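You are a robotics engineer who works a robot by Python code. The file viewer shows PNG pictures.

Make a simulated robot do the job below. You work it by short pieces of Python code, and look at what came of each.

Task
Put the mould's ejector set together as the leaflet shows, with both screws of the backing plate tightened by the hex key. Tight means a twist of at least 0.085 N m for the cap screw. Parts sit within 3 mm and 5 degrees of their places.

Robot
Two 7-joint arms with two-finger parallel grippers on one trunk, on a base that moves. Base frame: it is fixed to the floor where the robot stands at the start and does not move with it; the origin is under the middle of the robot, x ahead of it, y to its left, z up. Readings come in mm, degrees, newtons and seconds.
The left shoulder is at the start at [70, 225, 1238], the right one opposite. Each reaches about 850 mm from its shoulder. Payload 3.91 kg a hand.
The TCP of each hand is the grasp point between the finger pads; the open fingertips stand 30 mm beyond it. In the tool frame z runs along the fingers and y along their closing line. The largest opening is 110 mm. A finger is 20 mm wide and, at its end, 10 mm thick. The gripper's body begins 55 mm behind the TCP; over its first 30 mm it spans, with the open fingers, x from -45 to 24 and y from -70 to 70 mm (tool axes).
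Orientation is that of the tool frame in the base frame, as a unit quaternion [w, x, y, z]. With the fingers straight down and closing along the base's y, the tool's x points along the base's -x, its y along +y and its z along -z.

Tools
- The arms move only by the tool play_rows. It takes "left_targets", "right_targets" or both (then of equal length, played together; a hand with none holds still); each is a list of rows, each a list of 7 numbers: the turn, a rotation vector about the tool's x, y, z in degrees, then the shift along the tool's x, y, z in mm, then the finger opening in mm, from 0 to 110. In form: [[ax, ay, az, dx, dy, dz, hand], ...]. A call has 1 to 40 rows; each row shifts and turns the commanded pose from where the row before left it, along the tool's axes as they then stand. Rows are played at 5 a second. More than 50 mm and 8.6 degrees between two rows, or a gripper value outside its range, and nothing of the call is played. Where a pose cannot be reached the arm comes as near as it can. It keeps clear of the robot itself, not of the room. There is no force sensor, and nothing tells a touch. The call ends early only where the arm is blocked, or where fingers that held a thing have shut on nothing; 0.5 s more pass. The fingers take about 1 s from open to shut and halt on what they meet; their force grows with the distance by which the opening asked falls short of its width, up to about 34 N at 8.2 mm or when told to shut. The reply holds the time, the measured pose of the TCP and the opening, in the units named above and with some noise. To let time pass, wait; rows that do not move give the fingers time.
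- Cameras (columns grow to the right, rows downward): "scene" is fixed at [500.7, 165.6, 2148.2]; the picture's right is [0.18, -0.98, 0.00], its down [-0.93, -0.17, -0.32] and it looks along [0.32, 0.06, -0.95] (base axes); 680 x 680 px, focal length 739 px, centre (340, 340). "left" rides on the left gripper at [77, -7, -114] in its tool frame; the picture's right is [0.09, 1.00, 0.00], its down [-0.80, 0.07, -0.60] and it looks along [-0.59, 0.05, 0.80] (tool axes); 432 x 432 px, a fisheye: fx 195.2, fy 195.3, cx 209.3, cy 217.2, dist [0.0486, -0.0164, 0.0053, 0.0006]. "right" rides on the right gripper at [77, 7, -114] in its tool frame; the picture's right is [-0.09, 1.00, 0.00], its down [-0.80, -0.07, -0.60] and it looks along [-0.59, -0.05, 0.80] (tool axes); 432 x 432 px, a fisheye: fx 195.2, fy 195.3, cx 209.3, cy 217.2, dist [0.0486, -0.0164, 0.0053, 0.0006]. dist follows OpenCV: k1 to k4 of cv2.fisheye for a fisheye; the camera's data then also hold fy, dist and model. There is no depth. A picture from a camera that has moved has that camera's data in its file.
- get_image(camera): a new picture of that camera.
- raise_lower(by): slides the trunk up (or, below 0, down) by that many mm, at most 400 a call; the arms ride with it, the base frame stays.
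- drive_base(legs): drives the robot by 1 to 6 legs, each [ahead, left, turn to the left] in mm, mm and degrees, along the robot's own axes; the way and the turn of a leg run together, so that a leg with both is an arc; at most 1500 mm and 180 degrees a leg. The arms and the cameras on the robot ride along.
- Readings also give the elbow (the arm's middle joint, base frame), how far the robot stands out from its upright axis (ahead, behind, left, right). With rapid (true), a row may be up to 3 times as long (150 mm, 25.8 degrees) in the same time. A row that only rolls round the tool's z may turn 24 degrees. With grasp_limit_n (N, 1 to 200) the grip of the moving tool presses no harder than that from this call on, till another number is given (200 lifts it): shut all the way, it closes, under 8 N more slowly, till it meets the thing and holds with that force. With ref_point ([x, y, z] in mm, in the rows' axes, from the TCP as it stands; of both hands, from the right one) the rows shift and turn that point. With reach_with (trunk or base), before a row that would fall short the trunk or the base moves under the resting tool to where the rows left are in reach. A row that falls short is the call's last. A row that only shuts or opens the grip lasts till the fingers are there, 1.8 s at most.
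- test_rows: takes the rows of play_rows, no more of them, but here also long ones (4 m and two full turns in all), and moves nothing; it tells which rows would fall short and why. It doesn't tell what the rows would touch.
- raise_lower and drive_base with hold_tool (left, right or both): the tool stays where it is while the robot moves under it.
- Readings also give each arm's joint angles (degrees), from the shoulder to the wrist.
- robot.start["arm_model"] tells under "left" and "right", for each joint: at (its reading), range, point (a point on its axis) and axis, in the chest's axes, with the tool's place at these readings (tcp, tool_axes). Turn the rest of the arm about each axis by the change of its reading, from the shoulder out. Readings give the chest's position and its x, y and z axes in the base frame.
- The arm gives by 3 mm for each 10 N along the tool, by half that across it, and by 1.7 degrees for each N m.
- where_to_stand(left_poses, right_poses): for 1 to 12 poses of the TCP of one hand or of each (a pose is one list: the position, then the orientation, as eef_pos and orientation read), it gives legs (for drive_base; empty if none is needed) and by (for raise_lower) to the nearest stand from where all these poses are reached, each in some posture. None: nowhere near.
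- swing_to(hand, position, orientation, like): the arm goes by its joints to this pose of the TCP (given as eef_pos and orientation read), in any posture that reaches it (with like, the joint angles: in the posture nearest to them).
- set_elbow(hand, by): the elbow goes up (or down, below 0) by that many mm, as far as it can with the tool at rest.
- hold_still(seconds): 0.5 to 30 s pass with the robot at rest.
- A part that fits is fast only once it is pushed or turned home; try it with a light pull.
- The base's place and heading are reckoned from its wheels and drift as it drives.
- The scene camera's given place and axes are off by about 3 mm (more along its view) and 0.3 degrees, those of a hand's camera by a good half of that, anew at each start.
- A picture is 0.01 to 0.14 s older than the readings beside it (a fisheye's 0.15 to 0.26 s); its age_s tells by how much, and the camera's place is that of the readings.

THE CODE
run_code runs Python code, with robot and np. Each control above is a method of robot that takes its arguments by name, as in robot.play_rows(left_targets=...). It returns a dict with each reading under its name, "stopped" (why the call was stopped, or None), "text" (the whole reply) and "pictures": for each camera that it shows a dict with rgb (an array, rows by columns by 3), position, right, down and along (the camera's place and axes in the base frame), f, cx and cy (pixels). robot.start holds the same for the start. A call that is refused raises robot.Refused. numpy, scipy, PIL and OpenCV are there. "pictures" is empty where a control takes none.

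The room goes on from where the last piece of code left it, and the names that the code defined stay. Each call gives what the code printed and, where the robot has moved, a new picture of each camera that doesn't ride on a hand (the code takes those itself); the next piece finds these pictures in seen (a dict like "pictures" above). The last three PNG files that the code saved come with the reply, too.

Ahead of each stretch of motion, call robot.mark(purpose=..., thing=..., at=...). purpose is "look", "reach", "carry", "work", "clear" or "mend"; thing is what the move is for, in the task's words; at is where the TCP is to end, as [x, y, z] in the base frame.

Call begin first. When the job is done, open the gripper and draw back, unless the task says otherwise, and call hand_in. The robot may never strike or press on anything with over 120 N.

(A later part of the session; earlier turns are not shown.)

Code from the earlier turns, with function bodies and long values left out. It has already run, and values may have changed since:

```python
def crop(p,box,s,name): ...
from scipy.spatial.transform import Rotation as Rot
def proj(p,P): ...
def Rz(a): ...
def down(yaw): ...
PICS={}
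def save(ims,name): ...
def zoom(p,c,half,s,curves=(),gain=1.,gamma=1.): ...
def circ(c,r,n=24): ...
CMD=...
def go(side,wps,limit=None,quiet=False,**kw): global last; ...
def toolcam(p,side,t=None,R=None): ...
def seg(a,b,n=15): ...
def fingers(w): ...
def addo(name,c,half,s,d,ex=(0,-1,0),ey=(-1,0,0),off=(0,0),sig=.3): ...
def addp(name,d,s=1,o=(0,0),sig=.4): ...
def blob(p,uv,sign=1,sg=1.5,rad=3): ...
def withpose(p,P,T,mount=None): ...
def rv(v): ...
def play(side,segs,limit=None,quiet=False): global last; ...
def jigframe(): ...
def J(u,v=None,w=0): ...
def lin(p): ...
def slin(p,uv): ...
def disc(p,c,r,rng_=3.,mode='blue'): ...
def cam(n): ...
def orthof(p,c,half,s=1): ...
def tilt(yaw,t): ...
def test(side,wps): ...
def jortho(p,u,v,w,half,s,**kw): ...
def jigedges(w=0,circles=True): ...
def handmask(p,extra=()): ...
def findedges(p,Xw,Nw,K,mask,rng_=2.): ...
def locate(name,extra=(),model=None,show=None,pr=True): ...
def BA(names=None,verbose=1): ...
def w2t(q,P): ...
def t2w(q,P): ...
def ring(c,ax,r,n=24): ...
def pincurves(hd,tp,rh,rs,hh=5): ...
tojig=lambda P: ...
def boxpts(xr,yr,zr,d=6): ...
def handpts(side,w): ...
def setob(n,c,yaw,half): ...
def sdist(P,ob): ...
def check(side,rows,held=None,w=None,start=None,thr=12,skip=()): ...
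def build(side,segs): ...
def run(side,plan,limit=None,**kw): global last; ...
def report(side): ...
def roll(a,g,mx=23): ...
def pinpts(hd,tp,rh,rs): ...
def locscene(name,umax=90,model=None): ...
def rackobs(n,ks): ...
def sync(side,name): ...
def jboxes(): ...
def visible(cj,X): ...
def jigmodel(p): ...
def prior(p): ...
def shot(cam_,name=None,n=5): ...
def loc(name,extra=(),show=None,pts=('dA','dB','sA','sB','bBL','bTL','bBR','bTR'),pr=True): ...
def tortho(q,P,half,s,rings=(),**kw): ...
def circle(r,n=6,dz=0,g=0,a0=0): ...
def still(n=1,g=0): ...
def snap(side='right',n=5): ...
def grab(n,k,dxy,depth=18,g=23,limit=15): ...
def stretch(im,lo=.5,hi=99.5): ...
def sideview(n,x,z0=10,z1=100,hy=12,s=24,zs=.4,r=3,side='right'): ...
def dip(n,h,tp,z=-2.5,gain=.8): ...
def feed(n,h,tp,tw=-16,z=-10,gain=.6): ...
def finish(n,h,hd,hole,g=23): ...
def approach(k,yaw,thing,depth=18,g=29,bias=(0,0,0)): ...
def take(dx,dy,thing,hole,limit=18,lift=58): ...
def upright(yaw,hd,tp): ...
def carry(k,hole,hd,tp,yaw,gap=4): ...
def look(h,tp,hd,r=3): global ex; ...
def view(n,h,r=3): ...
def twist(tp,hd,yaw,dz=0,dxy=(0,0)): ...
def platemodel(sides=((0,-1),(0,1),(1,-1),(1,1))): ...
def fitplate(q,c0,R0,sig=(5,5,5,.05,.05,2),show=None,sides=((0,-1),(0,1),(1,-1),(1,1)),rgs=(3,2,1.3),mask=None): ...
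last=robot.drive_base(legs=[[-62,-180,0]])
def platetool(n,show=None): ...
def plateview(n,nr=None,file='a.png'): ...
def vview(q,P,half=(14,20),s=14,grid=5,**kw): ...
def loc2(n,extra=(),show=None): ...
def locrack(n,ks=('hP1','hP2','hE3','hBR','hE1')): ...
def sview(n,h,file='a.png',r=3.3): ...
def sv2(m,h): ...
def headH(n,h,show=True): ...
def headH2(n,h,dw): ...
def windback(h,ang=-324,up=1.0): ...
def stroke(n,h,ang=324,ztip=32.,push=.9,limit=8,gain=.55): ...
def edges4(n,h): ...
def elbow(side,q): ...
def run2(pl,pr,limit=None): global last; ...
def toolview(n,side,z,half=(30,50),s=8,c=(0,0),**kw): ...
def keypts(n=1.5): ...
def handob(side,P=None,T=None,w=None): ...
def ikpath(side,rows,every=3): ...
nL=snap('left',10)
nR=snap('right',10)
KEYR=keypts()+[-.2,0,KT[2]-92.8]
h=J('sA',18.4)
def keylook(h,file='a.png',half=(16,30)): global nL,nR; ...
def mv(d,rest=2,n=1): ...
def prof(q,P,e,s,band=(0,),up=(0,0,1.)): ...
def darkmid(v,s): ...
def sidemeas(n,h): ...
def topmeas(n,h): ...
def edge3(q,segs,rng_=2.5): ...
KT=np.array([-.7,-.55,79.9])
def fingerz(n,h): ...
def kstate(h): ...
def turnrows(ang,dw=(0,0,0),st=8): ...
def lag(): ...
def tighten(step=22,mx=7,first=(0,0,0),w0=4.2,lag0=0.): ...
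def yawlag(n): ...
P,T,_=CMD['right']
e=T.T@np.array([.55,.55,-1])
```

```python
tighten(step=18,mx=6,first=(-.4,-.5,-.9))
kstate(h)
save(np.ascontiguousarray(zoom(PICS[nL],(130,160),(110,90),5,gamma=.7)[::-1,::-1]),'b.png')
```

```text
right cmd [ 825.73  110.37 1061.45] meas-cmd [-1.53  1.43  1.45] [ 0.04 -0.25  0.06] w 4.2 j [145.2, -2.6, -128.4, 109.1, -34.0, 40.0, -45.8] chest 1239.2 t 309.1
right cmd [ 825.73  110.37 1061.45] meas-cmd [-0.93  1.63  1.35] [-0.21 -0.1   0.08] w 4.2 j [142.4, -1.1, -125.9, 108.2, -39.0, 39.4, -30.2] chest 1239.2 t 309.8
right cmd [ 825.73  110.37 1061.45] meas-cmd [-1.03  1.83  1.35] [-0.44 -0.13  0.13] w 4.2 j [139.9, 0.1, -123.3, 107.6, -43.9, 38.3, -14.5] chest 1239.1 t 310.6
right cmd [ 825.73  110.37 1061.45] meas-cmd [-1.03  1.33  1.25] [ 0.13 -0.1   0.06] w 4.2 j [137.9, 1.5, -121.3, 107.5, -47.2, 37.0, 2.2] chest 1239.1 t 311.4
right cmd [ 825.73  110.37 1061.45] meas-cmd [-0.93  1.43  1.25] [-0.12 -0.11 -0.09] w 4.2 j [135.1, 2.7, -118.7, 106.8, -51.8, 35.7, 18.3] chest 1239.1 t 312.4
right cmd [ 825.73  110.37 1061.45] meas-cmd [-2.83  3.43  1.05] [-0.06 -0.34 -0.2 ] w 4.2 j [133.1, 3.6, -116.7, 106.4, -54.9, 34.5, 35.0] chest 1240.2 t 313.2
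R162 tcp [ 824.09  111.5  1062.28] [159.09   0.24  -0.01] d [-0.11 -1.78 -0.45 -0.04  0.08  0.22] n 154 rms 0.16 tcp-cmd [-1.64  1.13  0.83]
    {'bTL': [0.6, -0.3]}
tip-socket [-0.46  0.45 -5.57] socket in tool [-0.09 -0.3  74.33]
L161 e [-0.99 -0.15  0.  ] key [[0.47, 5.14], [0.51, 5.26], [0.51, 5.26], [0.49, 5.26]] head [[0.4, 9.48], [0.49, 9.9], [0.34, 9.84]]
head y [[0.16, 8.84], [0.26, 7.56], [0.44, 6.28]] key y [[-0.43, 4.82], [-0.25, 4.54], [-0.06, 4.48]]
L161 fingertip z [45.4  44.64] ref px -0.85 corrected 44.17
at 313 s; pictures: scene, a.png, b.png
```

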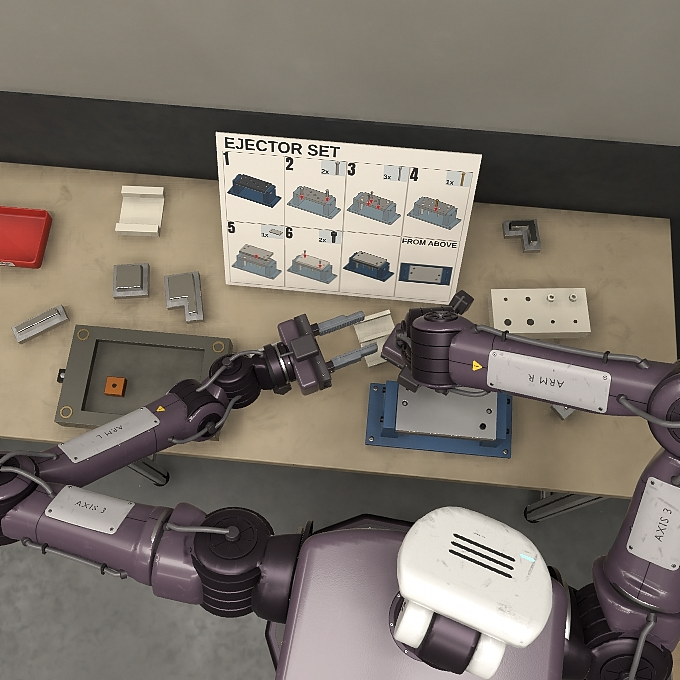

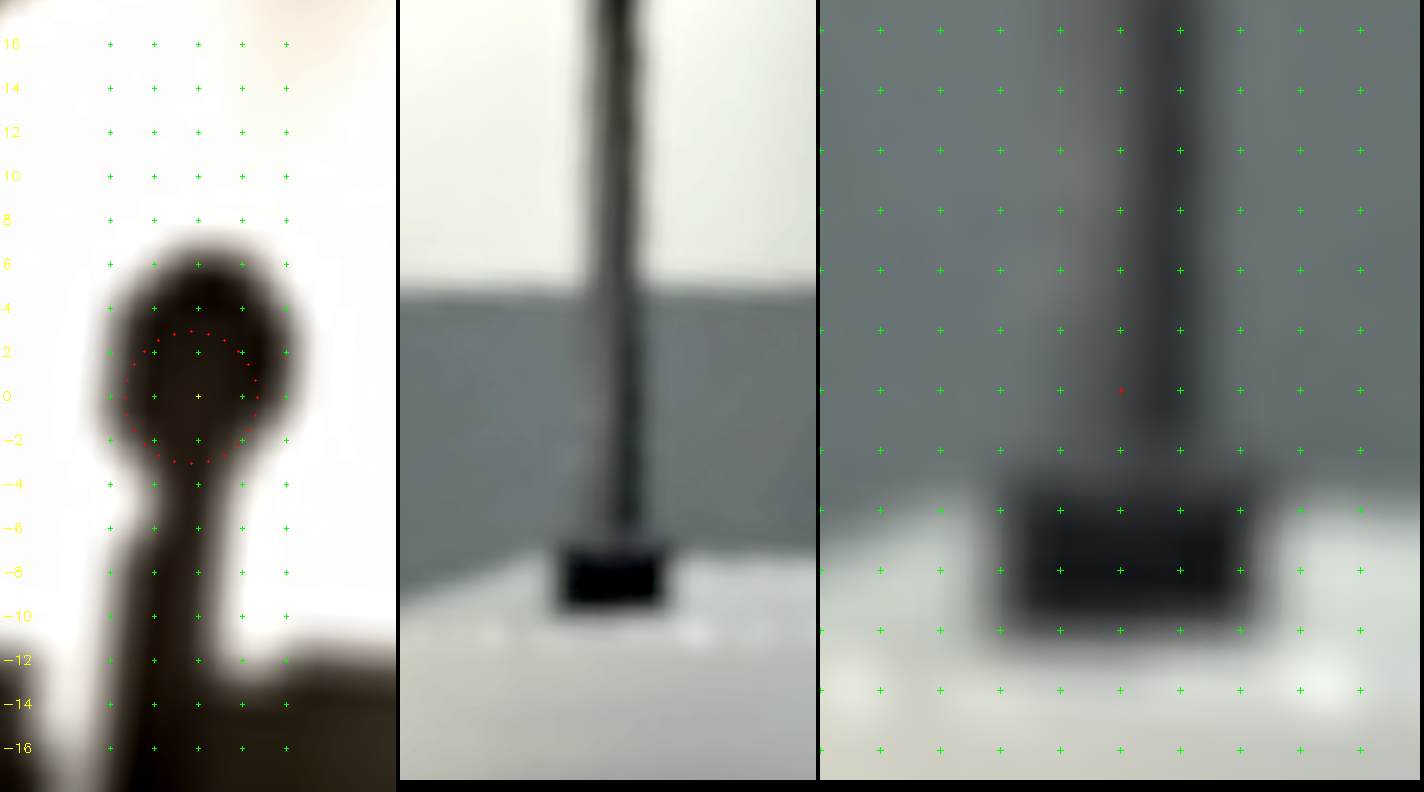

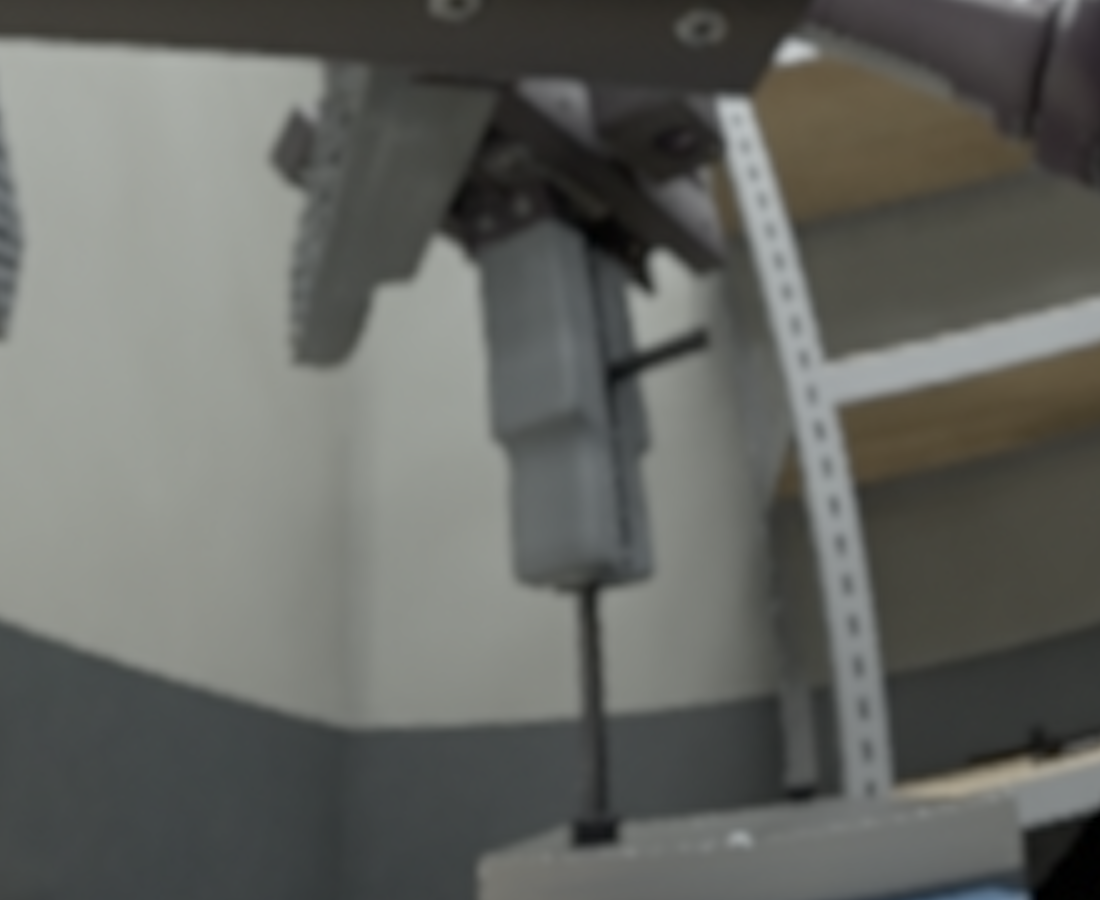

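```python
tighten(step=18,mx=7)
kstate(h)
def headside(n,h):
    q=cam(n); d=(h-q['position'])*[1,1,0]; d/=np.linalg.norm(d); e=np.cross(d,[0,0,1.]); s=np.arange(-9,5,.02); c0=darkmid(prof(q,h+[0,0,-2],e,np.arange(-9,9,.02)),np.arange(-9,9,.02))[0]
    v=prof(q,h+e*c0,np.array([0,0,1.]),s,(-3.8,-3.4,3.4,3.8),e); g=np.gradient(v); top=s[s>-2][g[s>-2].argmax()]
    v=prof(q,h+e*c0,np.array([0,0,1.]),s,(-2,-1,0,1,2),e); g=np.gradient(v); bot=s[g.argmin()]
    v=prof(q,h+e*c0,np.array([0,0,1.]),s,np.arange(9,30),e); ref=s[np.gradient(v).argmin()]
    print(n,'top',round(top-ref,2),'bottom',round(bot-ref,2),'height',round(top-bot,2))
for m in ('L139','L141','L147','L149','L151','L153','L155','L157','L161',nL): headside(m,h)
```

```text
right cmd [ 825.73  110.37 1061.45] meas-cmd [-2.43  3.23  1.05] [ 0.04  0.11 -0.15] w 4.2 j [130.3, 4.8, -114.2, 105.8, -58.9, 33.2, 51.0] chest 1240.1 t 313.9
right cmd [ 825.73  110.37 1061.45] meas-cmd [-3.03  2.93  1.05] [ 0.3  -0.16 -0.13] w 4.2 j [128.6, 5.6, -112.2, 105.8, -61.6, 31.7, 68.2] chest 1238.3 t 314.7
right cmd [ 825.73  110.37 1061.45] meas-cmd [-2.23  2.63 -0.05] [-0.1  -0.5  -0.14] w 4.2 j [126.7, 5.9, -110.3, 105.6, -64.5, 30.2, 85.4] chest 1240.4 t 315.4
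right cmd [ 825.73  110.37 1061.45] meas-cmd [-1.93  1.83  0.65] [0.08 0.08 0.25] w 4.3 j [124.0, 6.8, -108.0, 104.6, -67.8, 29.1, 101.2] chest 1240.4 t 316.2
right cmd [ 825.73  110.37 1061.45] meas-cmd [-2.13  2.33  0.65] [-0.25 -0.45  0.48] w 4.8 j [122.6, 6.8, -106.4, 104.2, -70.0, 27.7, 118.5] chest 1240.6 t 317.0
resistance
R164 tcp [ 824.63  111.84 1062.51] [71.9   0.11 -0.49] d [ 0.46 -0.12 -0.74  0.02  0.    2.38] n 157 rms 0.21 tcp-cmd [-1.1   1.47  1.07]
    {}
tip-socket [ 1.56  0.26 -5.33] socket in tool [ 0.04  0.81 74.56]
L163 e [-0.99 -0.15  0.  ] key [[-0.12, 5.92], [-0.0, 5.92], [0.06, 5.88], [-0.11, 5.86]] head [[0.87, 8.06], [0.14, 9.56], [0.03, 9.66]]
head y [[0.35, 9.38], [0.4, 9.0], [0.73, 7.98]] key y [[-0.38, 4.92], [-0.25, 5.1], [-0.28, 5.28]]
L163 fingertip z [44.16 45.02] ref px -0.4 corrected 44.19
L139 top 2.84 bottom -4.5 height 7.34
L141 top 2.68 bottom -4.52 height 7.2
L147 top 2.64 bottom -4.52 height 7.16
L149 top 2.68 bottom -4.52 height 7.2
L151 top 2.44 bottom -4.54 height 6.98
L153 top 2.08 bottom -4.6 height 6.68
L155 top 2.0 bottom -4.4 height 6.4
L157 top 1.98 bottom -4.48 height 6.46
L161 top 1.74 bottom -4.48 height 6.22
L163 top 1.38 bottom -4.74 height 6.12
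at 317 s; pictures: scene, a.png
```

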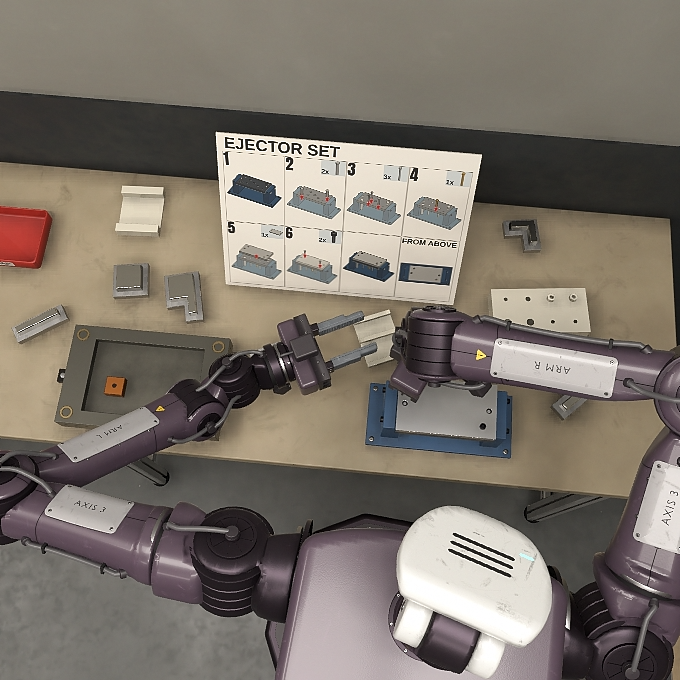

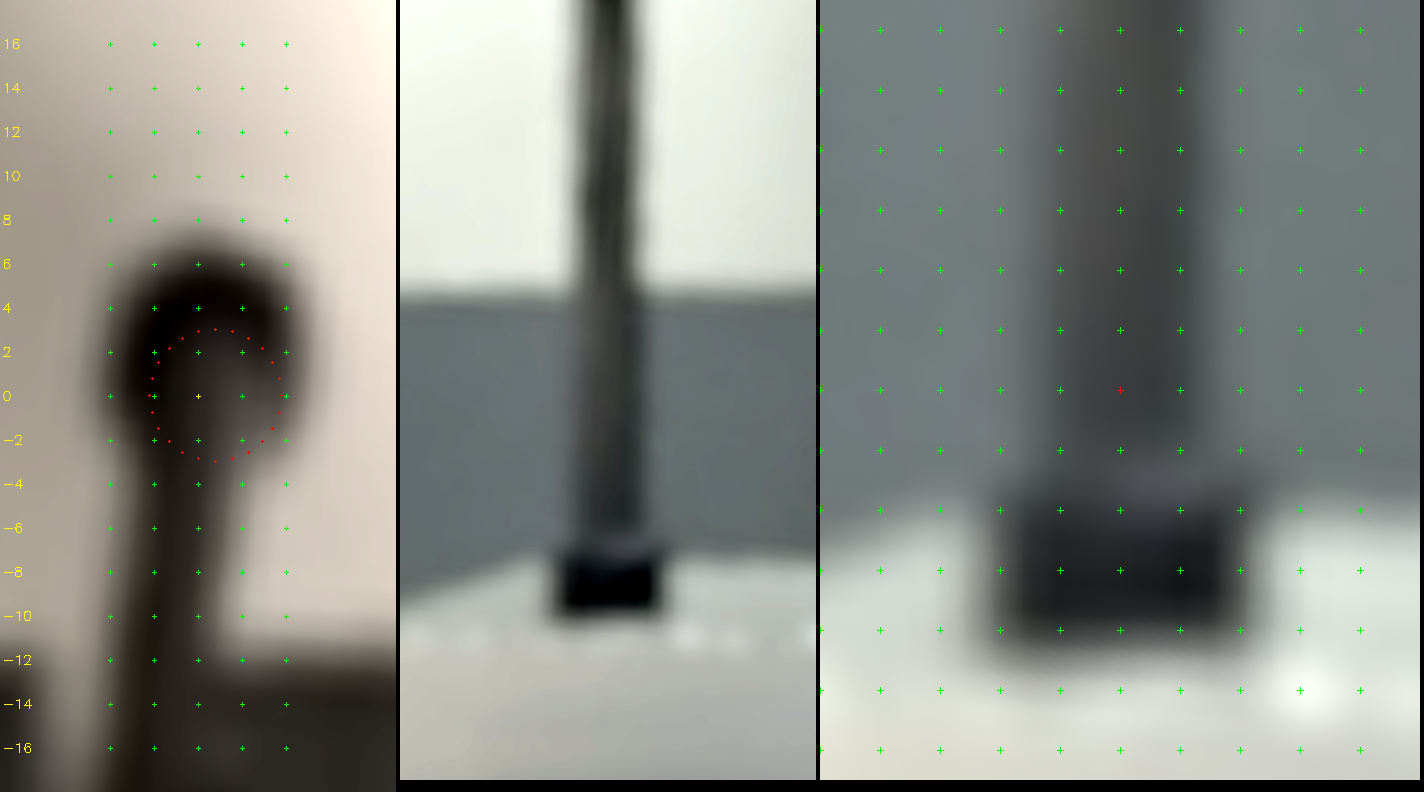

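```python
print(yawlag(nR))
run('right',build('right',[('rows',[[0,0,5,0,0,0,0]]),still(2)]))
kstate(h); print(yawlag(nR)); headside(nL,h)
def legview(file='b.png'):
    qr=cam(nR); ql=cam(nL); P=t2w(qr,[0,0,-5])
    cs=[t2w(qr,(KEYR@Rz(-a).T)[-16:]) for a in (0,10,20)]
    save(np.ascontiguousarray(zoom(ql,proj(ql,P),(45,35),12,cs,gamma=.7)[::-1,::-1]),file)
legview()
```

```text
[-0.3  -0.42  0.52]
right cmd [ 825.73  110.37 1061.45] meas-cmd [-2.23  2.23  0.65] [ 0.01 -0.67  0.68] w 5.2 j [121.9, 7.0, -105.7, 104.3, -70.8, 27.1, 123.2] chest 1240.4 t 317.6
R166 tcp [ 824.87  111.62 1062.43] [64.38 -0.17 -0.54] d [ 0.69 -0.83 -0.37  0.01 -0.01 -0.34] n 151 rms 0.21 tcp-cmd [-0.86  1.25  0.98]
    {}
tip-socket [ 2.05  0.19 -5.4 ] socket in tool [ 0.34  1.16 74.48]
L165 e [-0.99 -0.15  0.  ] key [[0.13, 6.02], [0.12, 5.92], [0.18, 5.96], [-0.03, 6.02]] head [[0.48, 9.84], [0.44, 10.04], [0.36, 10.04]]
head y [[0.88, 9.4], [0.89, 8.58], [1.1, 7.4]] key y [[-0.4, 4.68], [-0.11, 5.18], [0.32, 5.88]]
L165 fingertip z [44.48 45.54] ref px -0.75 corrected 44.26
[-0.09 -0.56  0.72]
L165 top 1.38 bottom -4.56 height 5.94
at 318 s; pictures: scene, a.png, b.png
```

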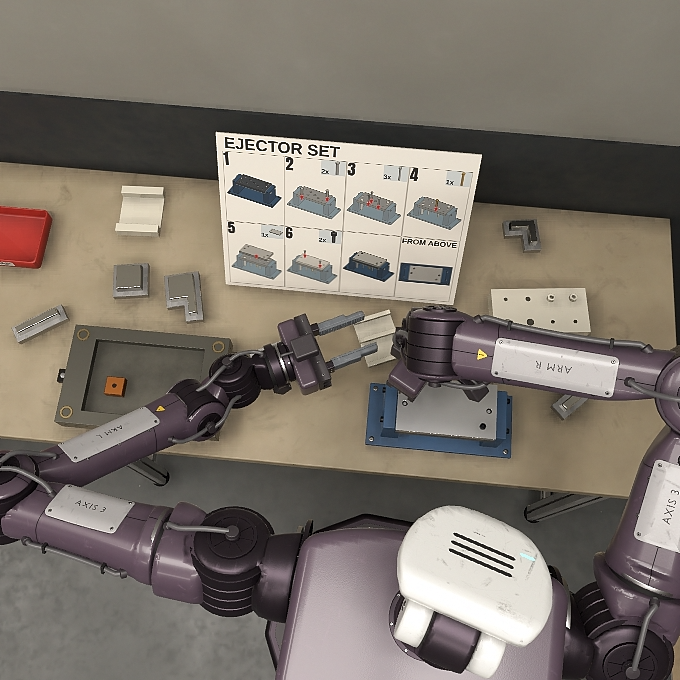

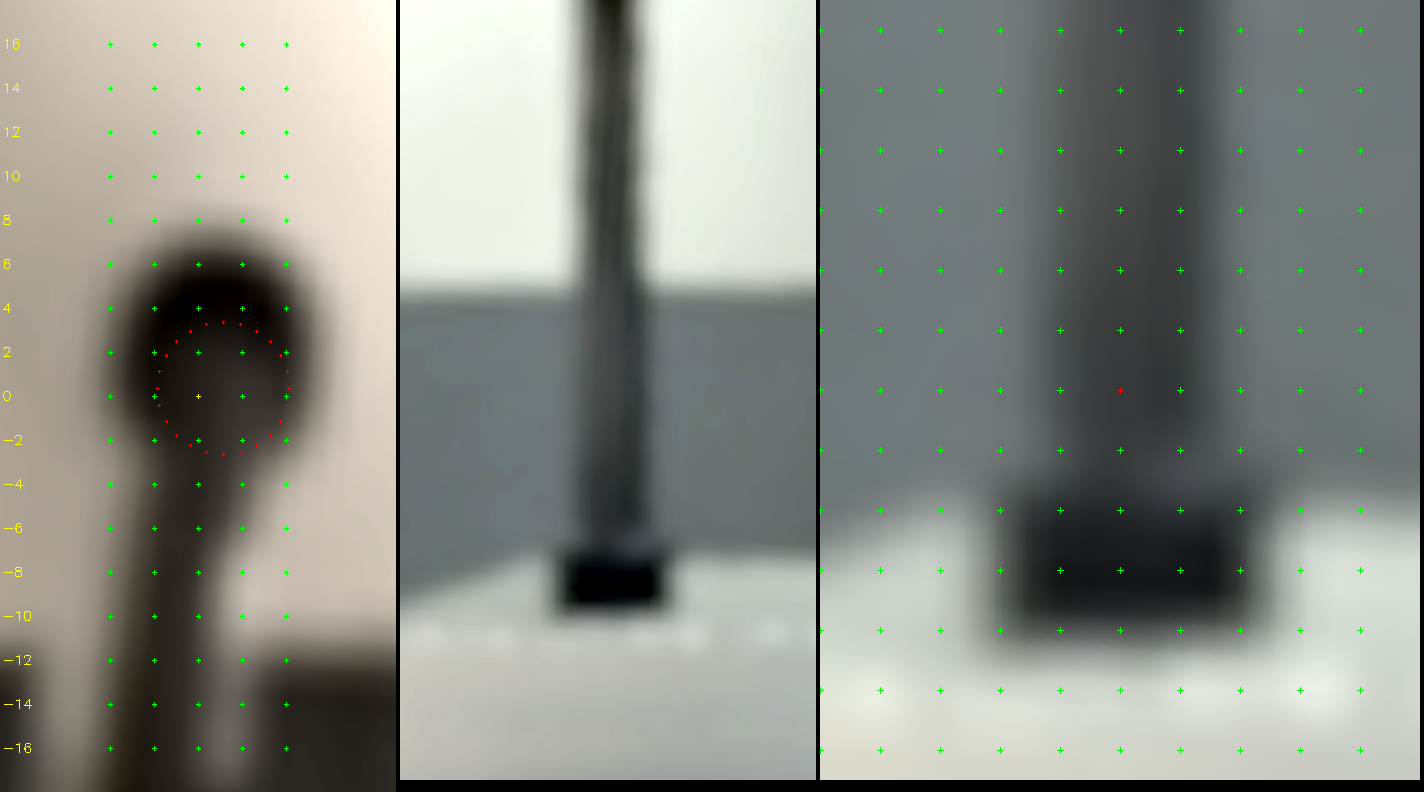

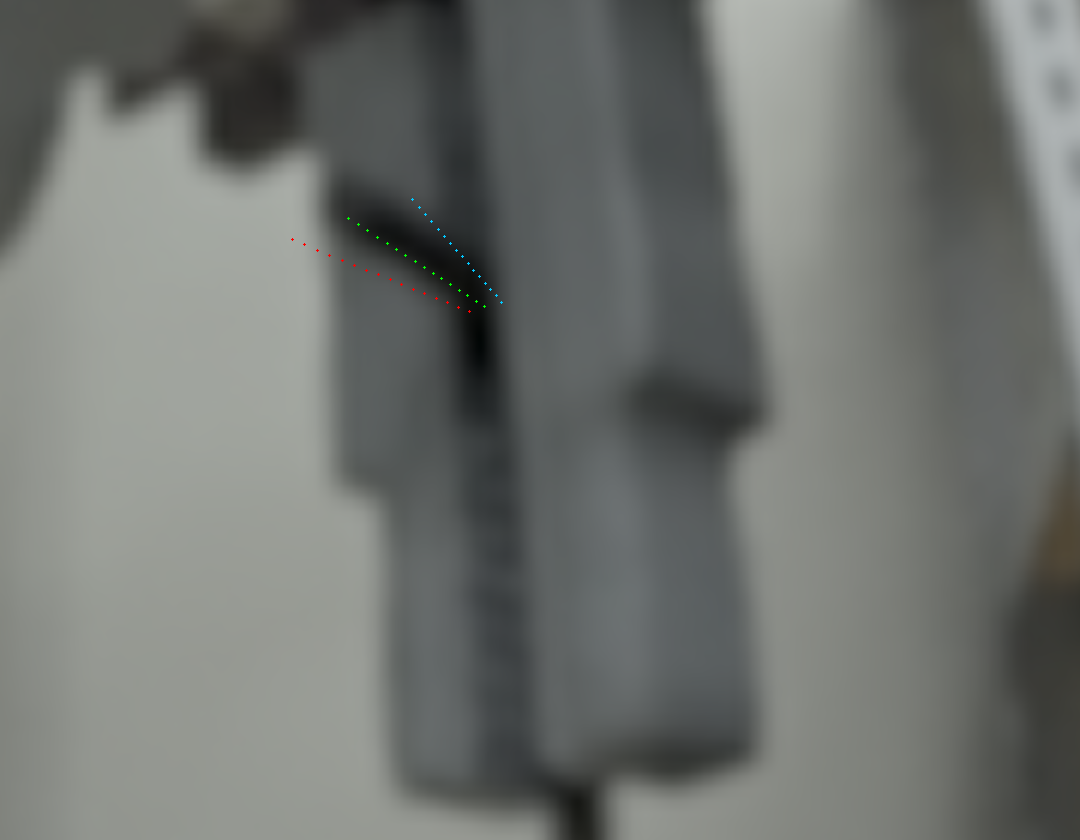

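```python
run('right',build('right',[('rows',[[0,0,-4,0,0,-.3,0],[0,0,-4.5,0,0,-.7,0]]),still(1)]))
assert last['right_grip_width']<4.6
robot.mark(purpose='carry',thing='hex key',at=(J('sB',19)+[0,0,77]).tolist())
run('right',build('right',[('rows',[[0,0,-1,0,0,-3,0],[0,0,0,0,0,-7,0],[0,0,0,0,0,-6,0]]),still(1)]))
kstate(h); headside(nL,h)
save([sideview(m,0,-30,110,hy=12,s=18,zs=.4,r=2.5) for m in ('R138',nR)],'b.png')
```

```text
right cmd [ 825.73  110.37 1062.45] meas-cmd [-2.13  2.23 -0.35] [-0.09 -0.07 -0.23] w 4.8 j [122.4, 6.8, -106.4, 104.1, -70.1, 28.0, 115.5] chest 1240.3 t 318.3
Traceback (most recent call last):
  File "code165", line 2, in <module>
    assert last['right_grip_width']<4.6
           ^^^^^^^^^^^^^^^^^^^^^^^^^^^^
AssertionError
at 318 s; pictures: scene
```

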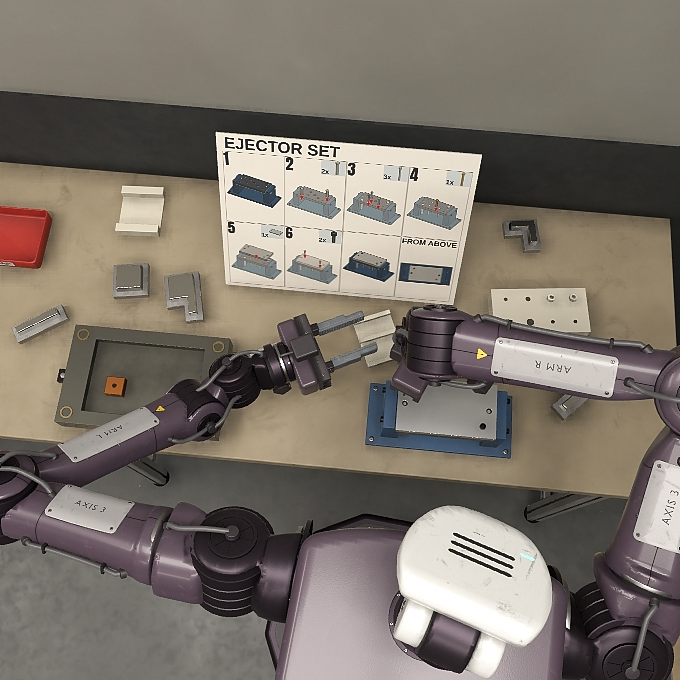

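```python
kstate(h); print(yawlag(nR)); legview()
save([sideview(m,0,-30,110,hy=12,s=18,zs=.4,r=2.5) for m in ('R162','R166',nR)],'c.png')
```

```text
R168 tcp [ 824.92  111.55 1062.41] [69.93  0.27 -0.15] d [ 0.11 -0.77 -0.24 -0.12 -0.02 -2.39] n 156 rms 0.19 tcp-cmd [-0.81  1.18 -0.04]
    {}
tip-socket [ 1.35 -0.12 -5.44] socket in tool [-0.32  0.74 74.46]
L167 e [-0.99 -0.15  0.  ] key [[0.16, 6.08], [0.17, 5.94], [0.3, 5.96], [0.25, 5.98]] head [[0.98, 8.8], [0.25, 9.74], [0.14, 9.84]]
head y [[0.12, 9.12], [0.12, 8.76], [0.19, 7.82]] key y [[-0.42, 4.96], [-0.25, 5.06], [-0.2, 5.48]]
L167 fingertip z [44.52 45.4 ] ref px -0.65 corrected 44.31
[-0.18 -0.04 -0.18]
at 318 s; pictures: a.png, b.png, c.png
```

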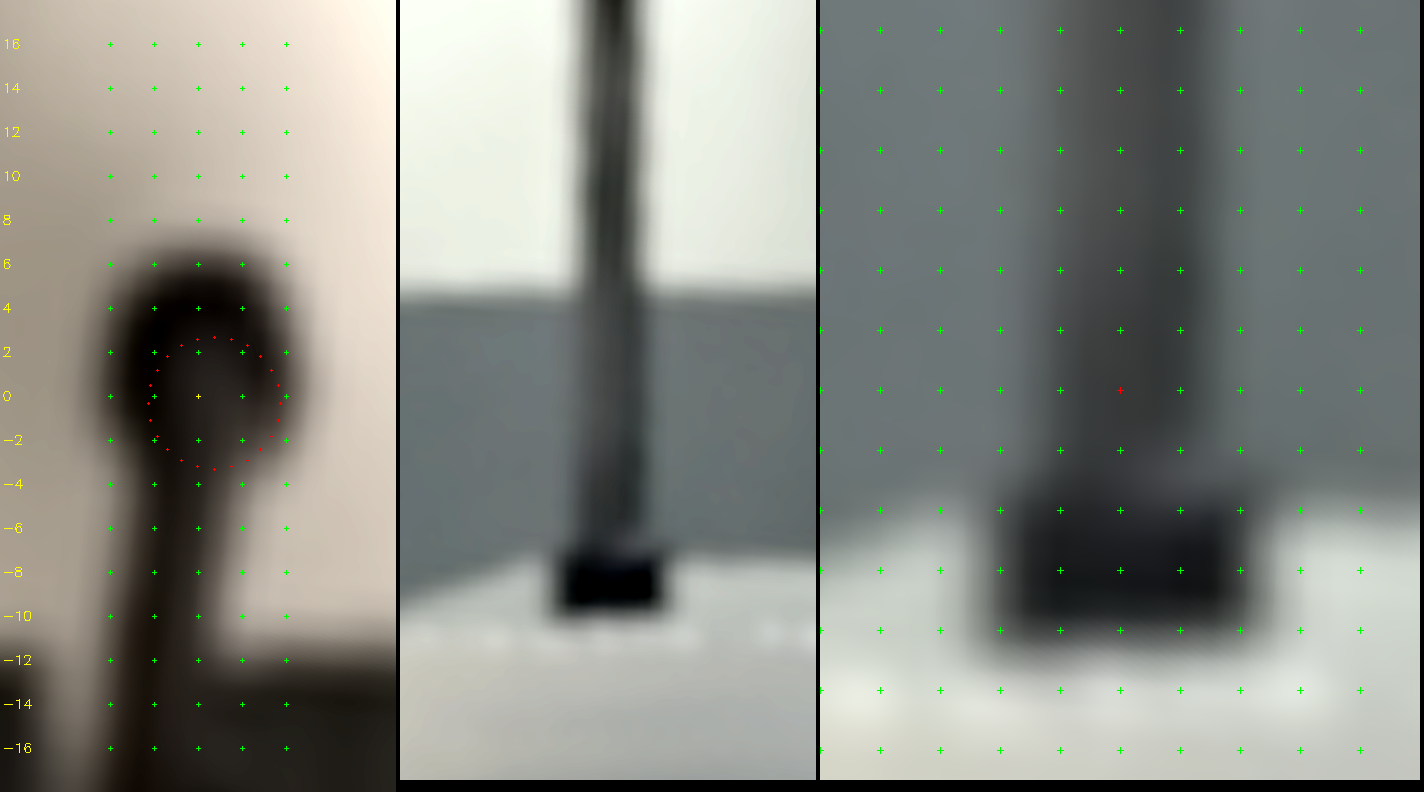

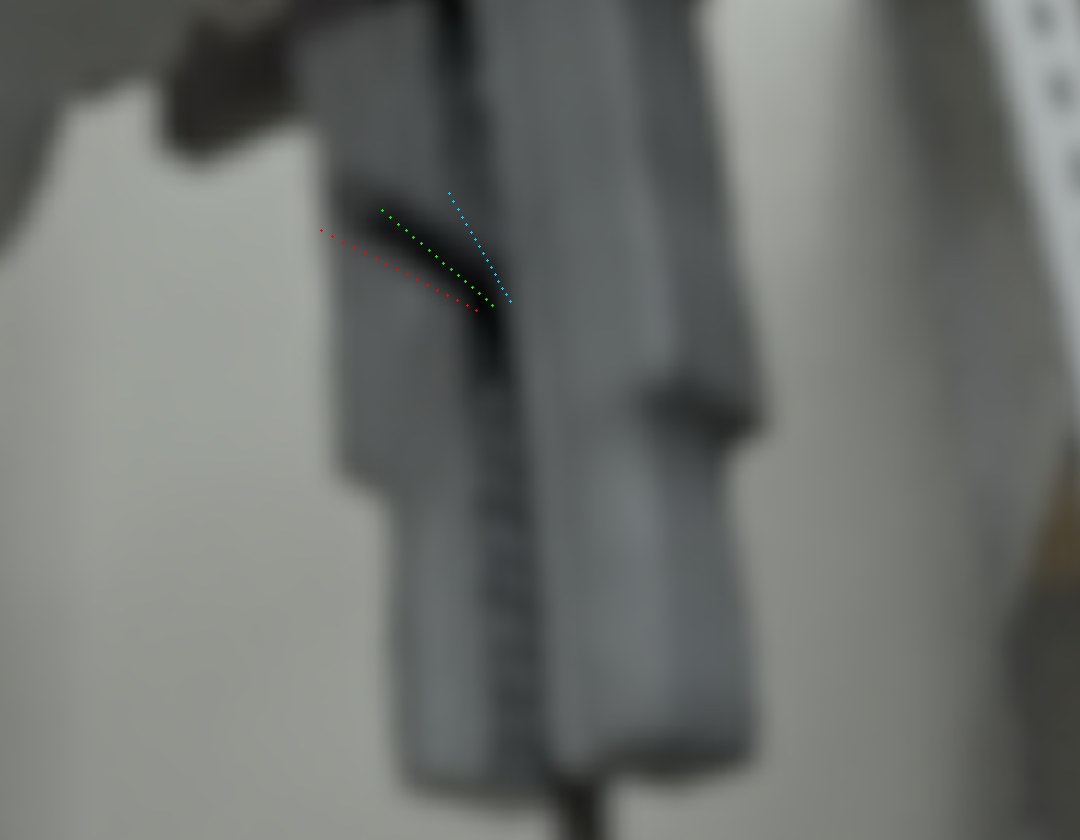

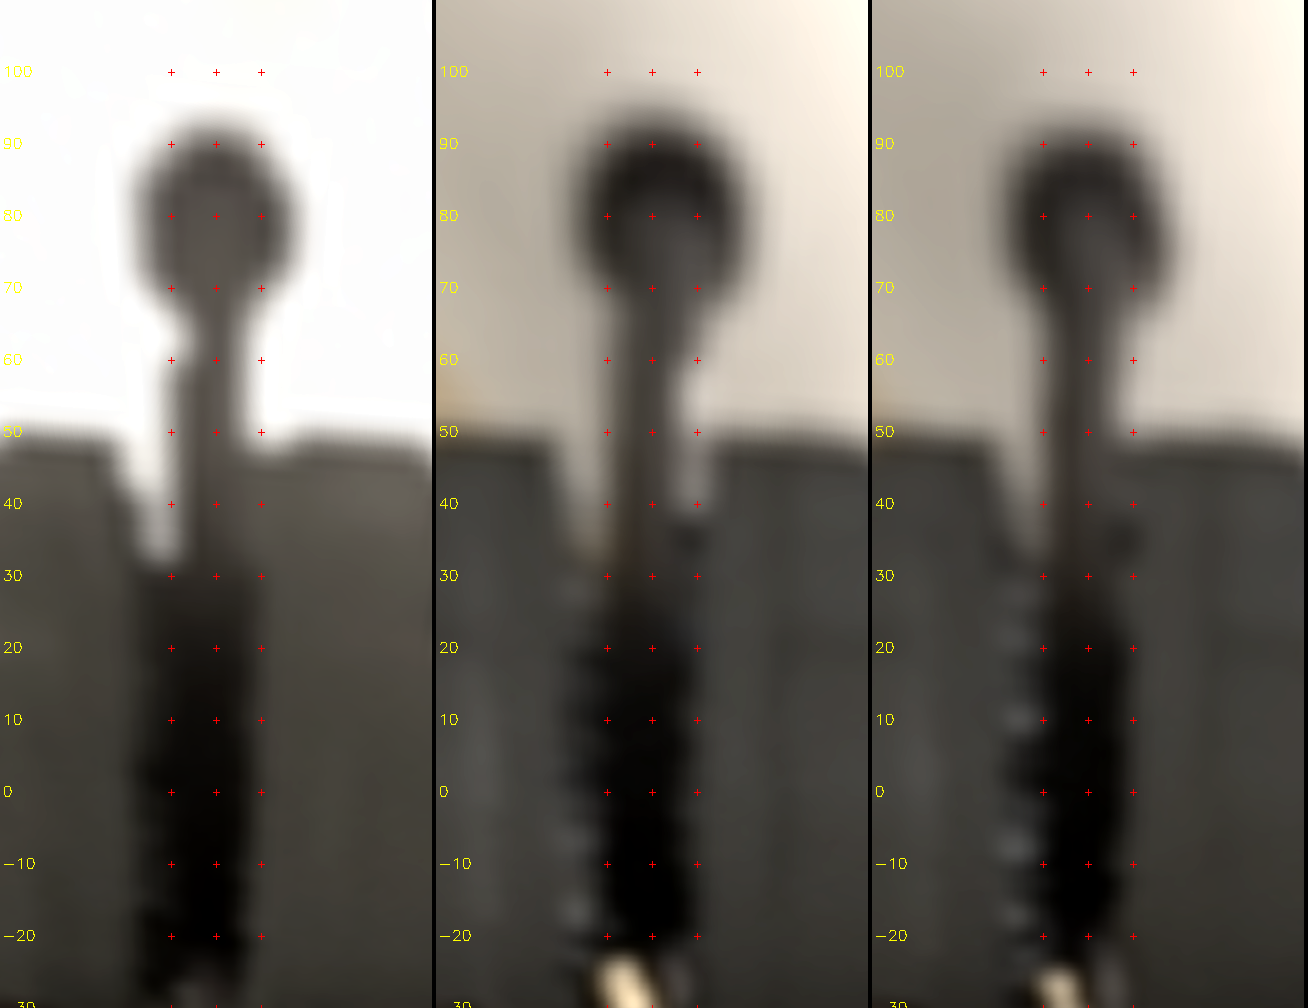

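```python
robot.mark(purpose='carry',thing='hex key',at=(J('sB',19)+[0,0,77]).tolist())
run('right',build('right',[('rows',[[0,0,-2,0,0,-1,0],[0,0,0,0,0,-4,0],[0,0,0,0,0,-6,0],[0,0,0,0,0,-5,0]]),still(2)]))
kstate(h); headside(nL,h); legview('c.png')
save([sideview(m,0,-30,110,hy=12,s=18,zs=.4,r=2.5) for m in ('R138',nR)],'b.png')
```

```text
right cmd [ 825.73  110.37 1078.45] meas-cmd [-2.43  3.83 -0.15] [-0.18 -0.14 -0.03] w 4.7 j [124.8, 6.9, -106.1, 103.9, -70.2, 30.5, 113.4] chest 1240.5 t 319.8
R170 tcp [ 824.2   112.44 1078.06] [74.14  0.19 -0.16] d [ 0.63 -1.68 -0.78 -0.   -0.01 -0.38] n 162 rms 0.17 tcp-cmd [-1.53  2.07 -0.39]
    {}
tip-socket [ 0.66  0.93 10.21] socket in tool [ 0.34 -0.14 90.12]
L169 e [-0.99 -0.15  0.  ] key [[0.59, 5.9], [0.54, 6.04], [0.5, 5.92], [0.58, 5.96]] head [[0.26, 9.56], [0.24, 9.88], [0.17, 9.94]]
head y [[-0.52, 9.0], [-0.39, 8.5], [-0.33, 7.58]] key y [[-0.29, 5.18], [-0.34, 5.24], [-0.29, 5.18]]
L169 fingertip z [59.36 60.5 ] ref px -0.65 corrected 59.28
L169 top 1.32 bottom -4.56 height 5.88
at 320 s; pictures: scene, a.png, c.png, b.png
```

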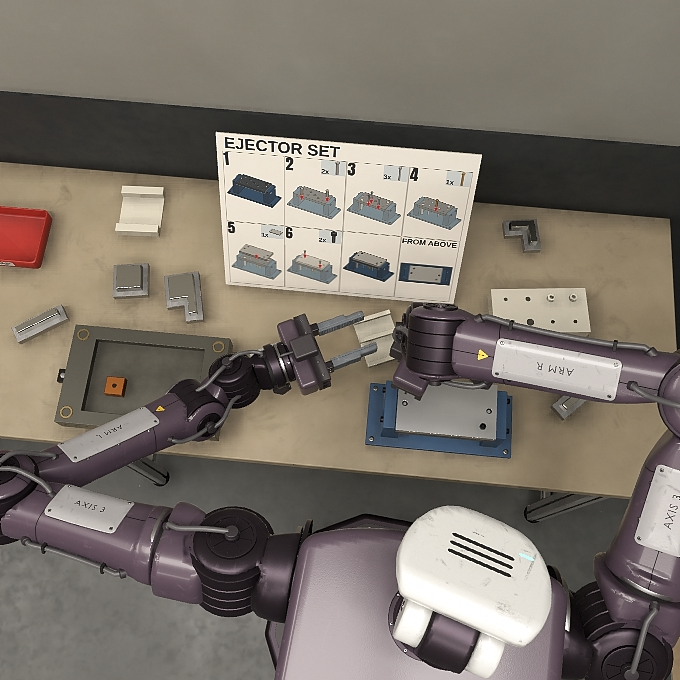

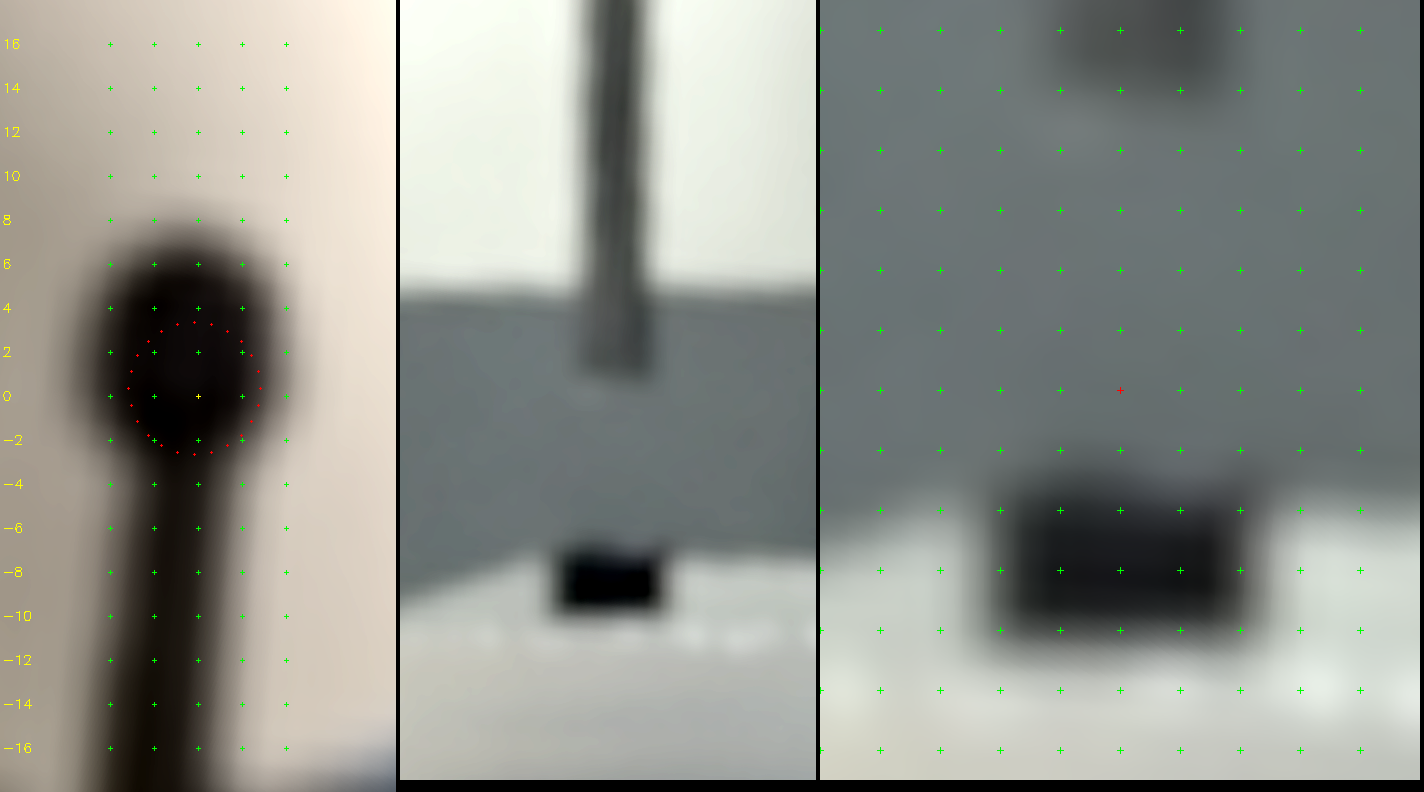

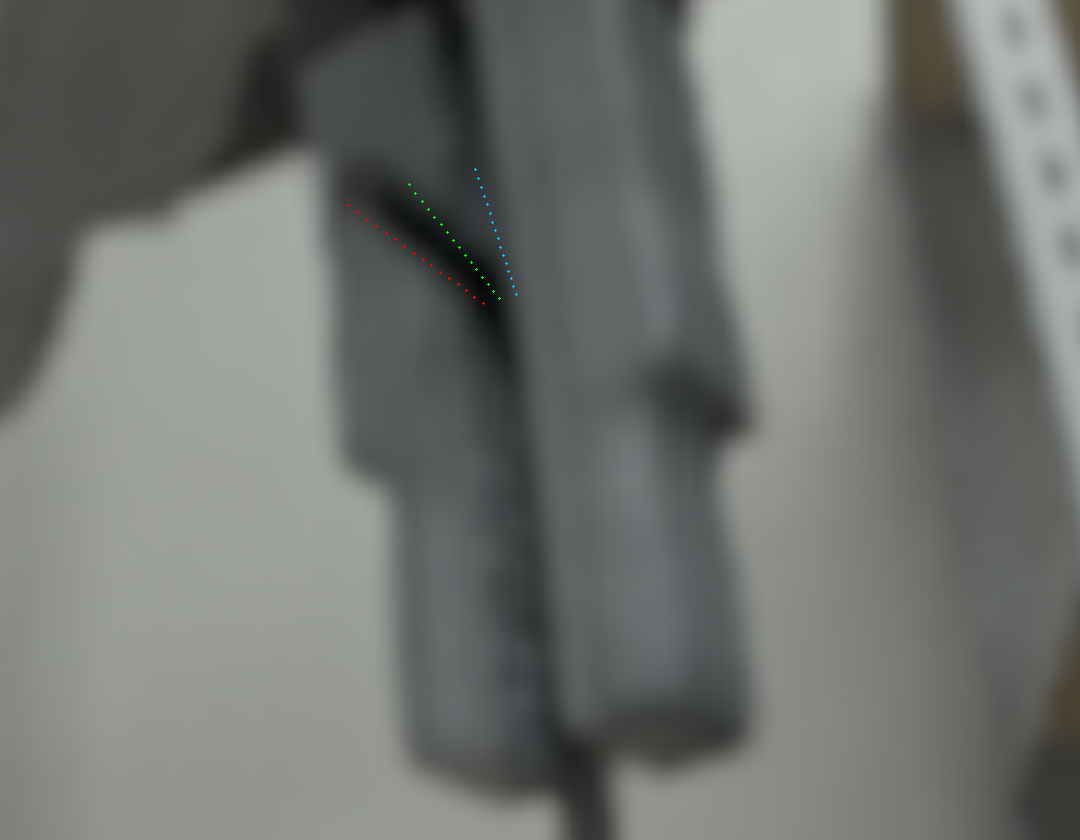

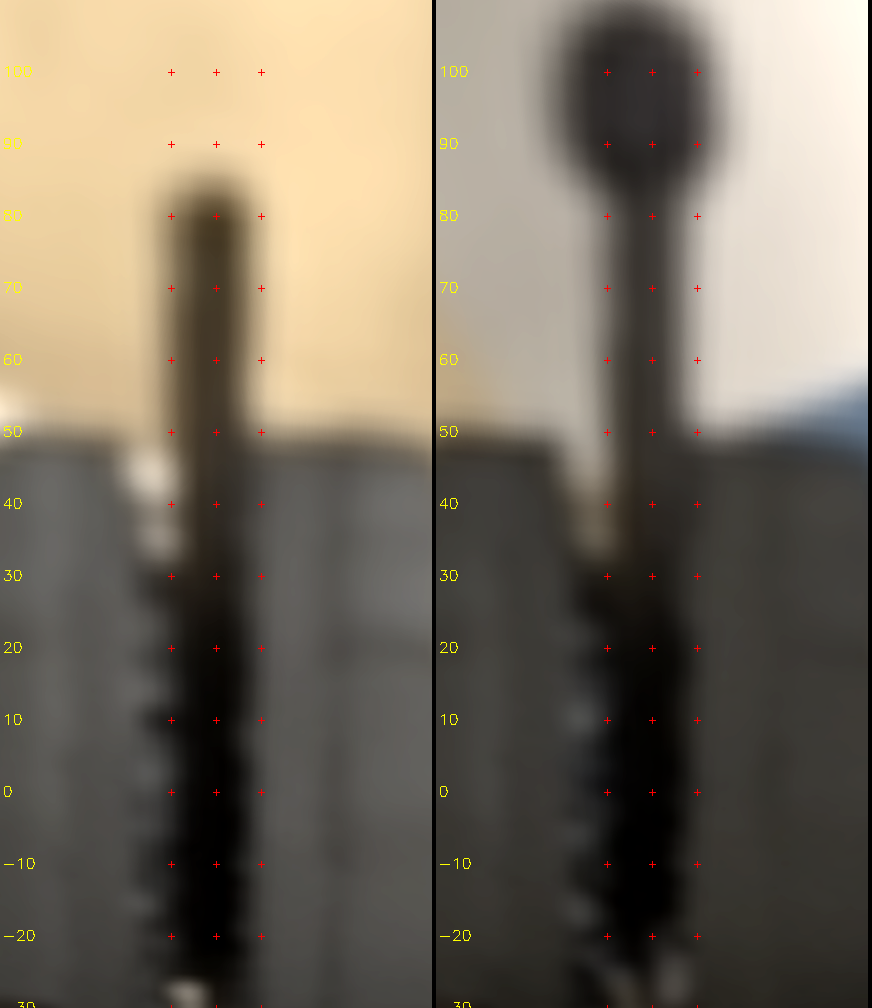

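```python
sync('right',nR)
h=J('sB',19); T1=down(-22); Ph=h+[0,0,6]-T1@KT; P=CMD['right'][0]
plan=build('right',[([(P+[-4,-10,8],down(90),None),(Ph+[2,6,10],down(158),None)],dict(step=20,astep=8.3,blend=20)),roll(-156,0,24),([(Ph,T1,None)],dict(step=5,astep=8.3)),still(2)])
o=check('right',plan[0],held=KEYR,w=5,thr=35); assert all(v[0]>5 for v in o.values())
run('right',plan)
d=keylook(h); sidemeas(nL,h); topmeas(nR,h); crop(PICS[nR],(90,0,400,240),4,'c.png')
```

```text
rows 26 clearance {('held', 'jig'): (26.5, 25), ('held', 'supp'): (27.5, 25), ('held', 'dA'): (33.1, 0), ('held', 'bplate'): (13.6, 23), ('held', 'scA'): (11.4, 0), ('held', 'scB'): (7.1, 23), ('held', 'dB'): (31.2, 25)} end [ 780.33   -7.8  1074.45]
right cmd [ 780.33   -7.8  1074.45] meas-cmd [-0.83 -2.2   0.15] [ 0.07 -0.25  0.57] w 4.7 j [148.3, 22.9, -127.7, 130.2, -48.1, 33.8, -146.1] chest 1238.6 t 325.0
R172 tcp [ 779.82   -9.23 1074.73] [-21.52  -0.05   0.11] d [-1.1   0.6  -0.17  0.    0.01 -0.09] n 146 rms 0.21 tcp-cmd [-0.51 -1.43  0.29]
    {'bBL': [0.2, 0.3], 'bBR': [-0.2, 0.3]}
tip-socket [-0.37 -1.3   6.29] socket in tool [-0.56  0.79 86.19]
L171 e [-1.    0.04  0.  ] key [[3.33, 11.3], [0.71, 6.46], [0.81, 6.66], [0.11, 8.1]] head [[-6.92, 4.16], [-0.01, 17.98], [0.52, 8.6]]
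head y [[0.94, 8.76], [0.96, 7.76], [1.02, 6.88]] key y [[-1.7, 2.36], [-1.73, 2.46], [-1.71, 2.46]]
at 325 s; pictures: scene, a.png, c.png
```

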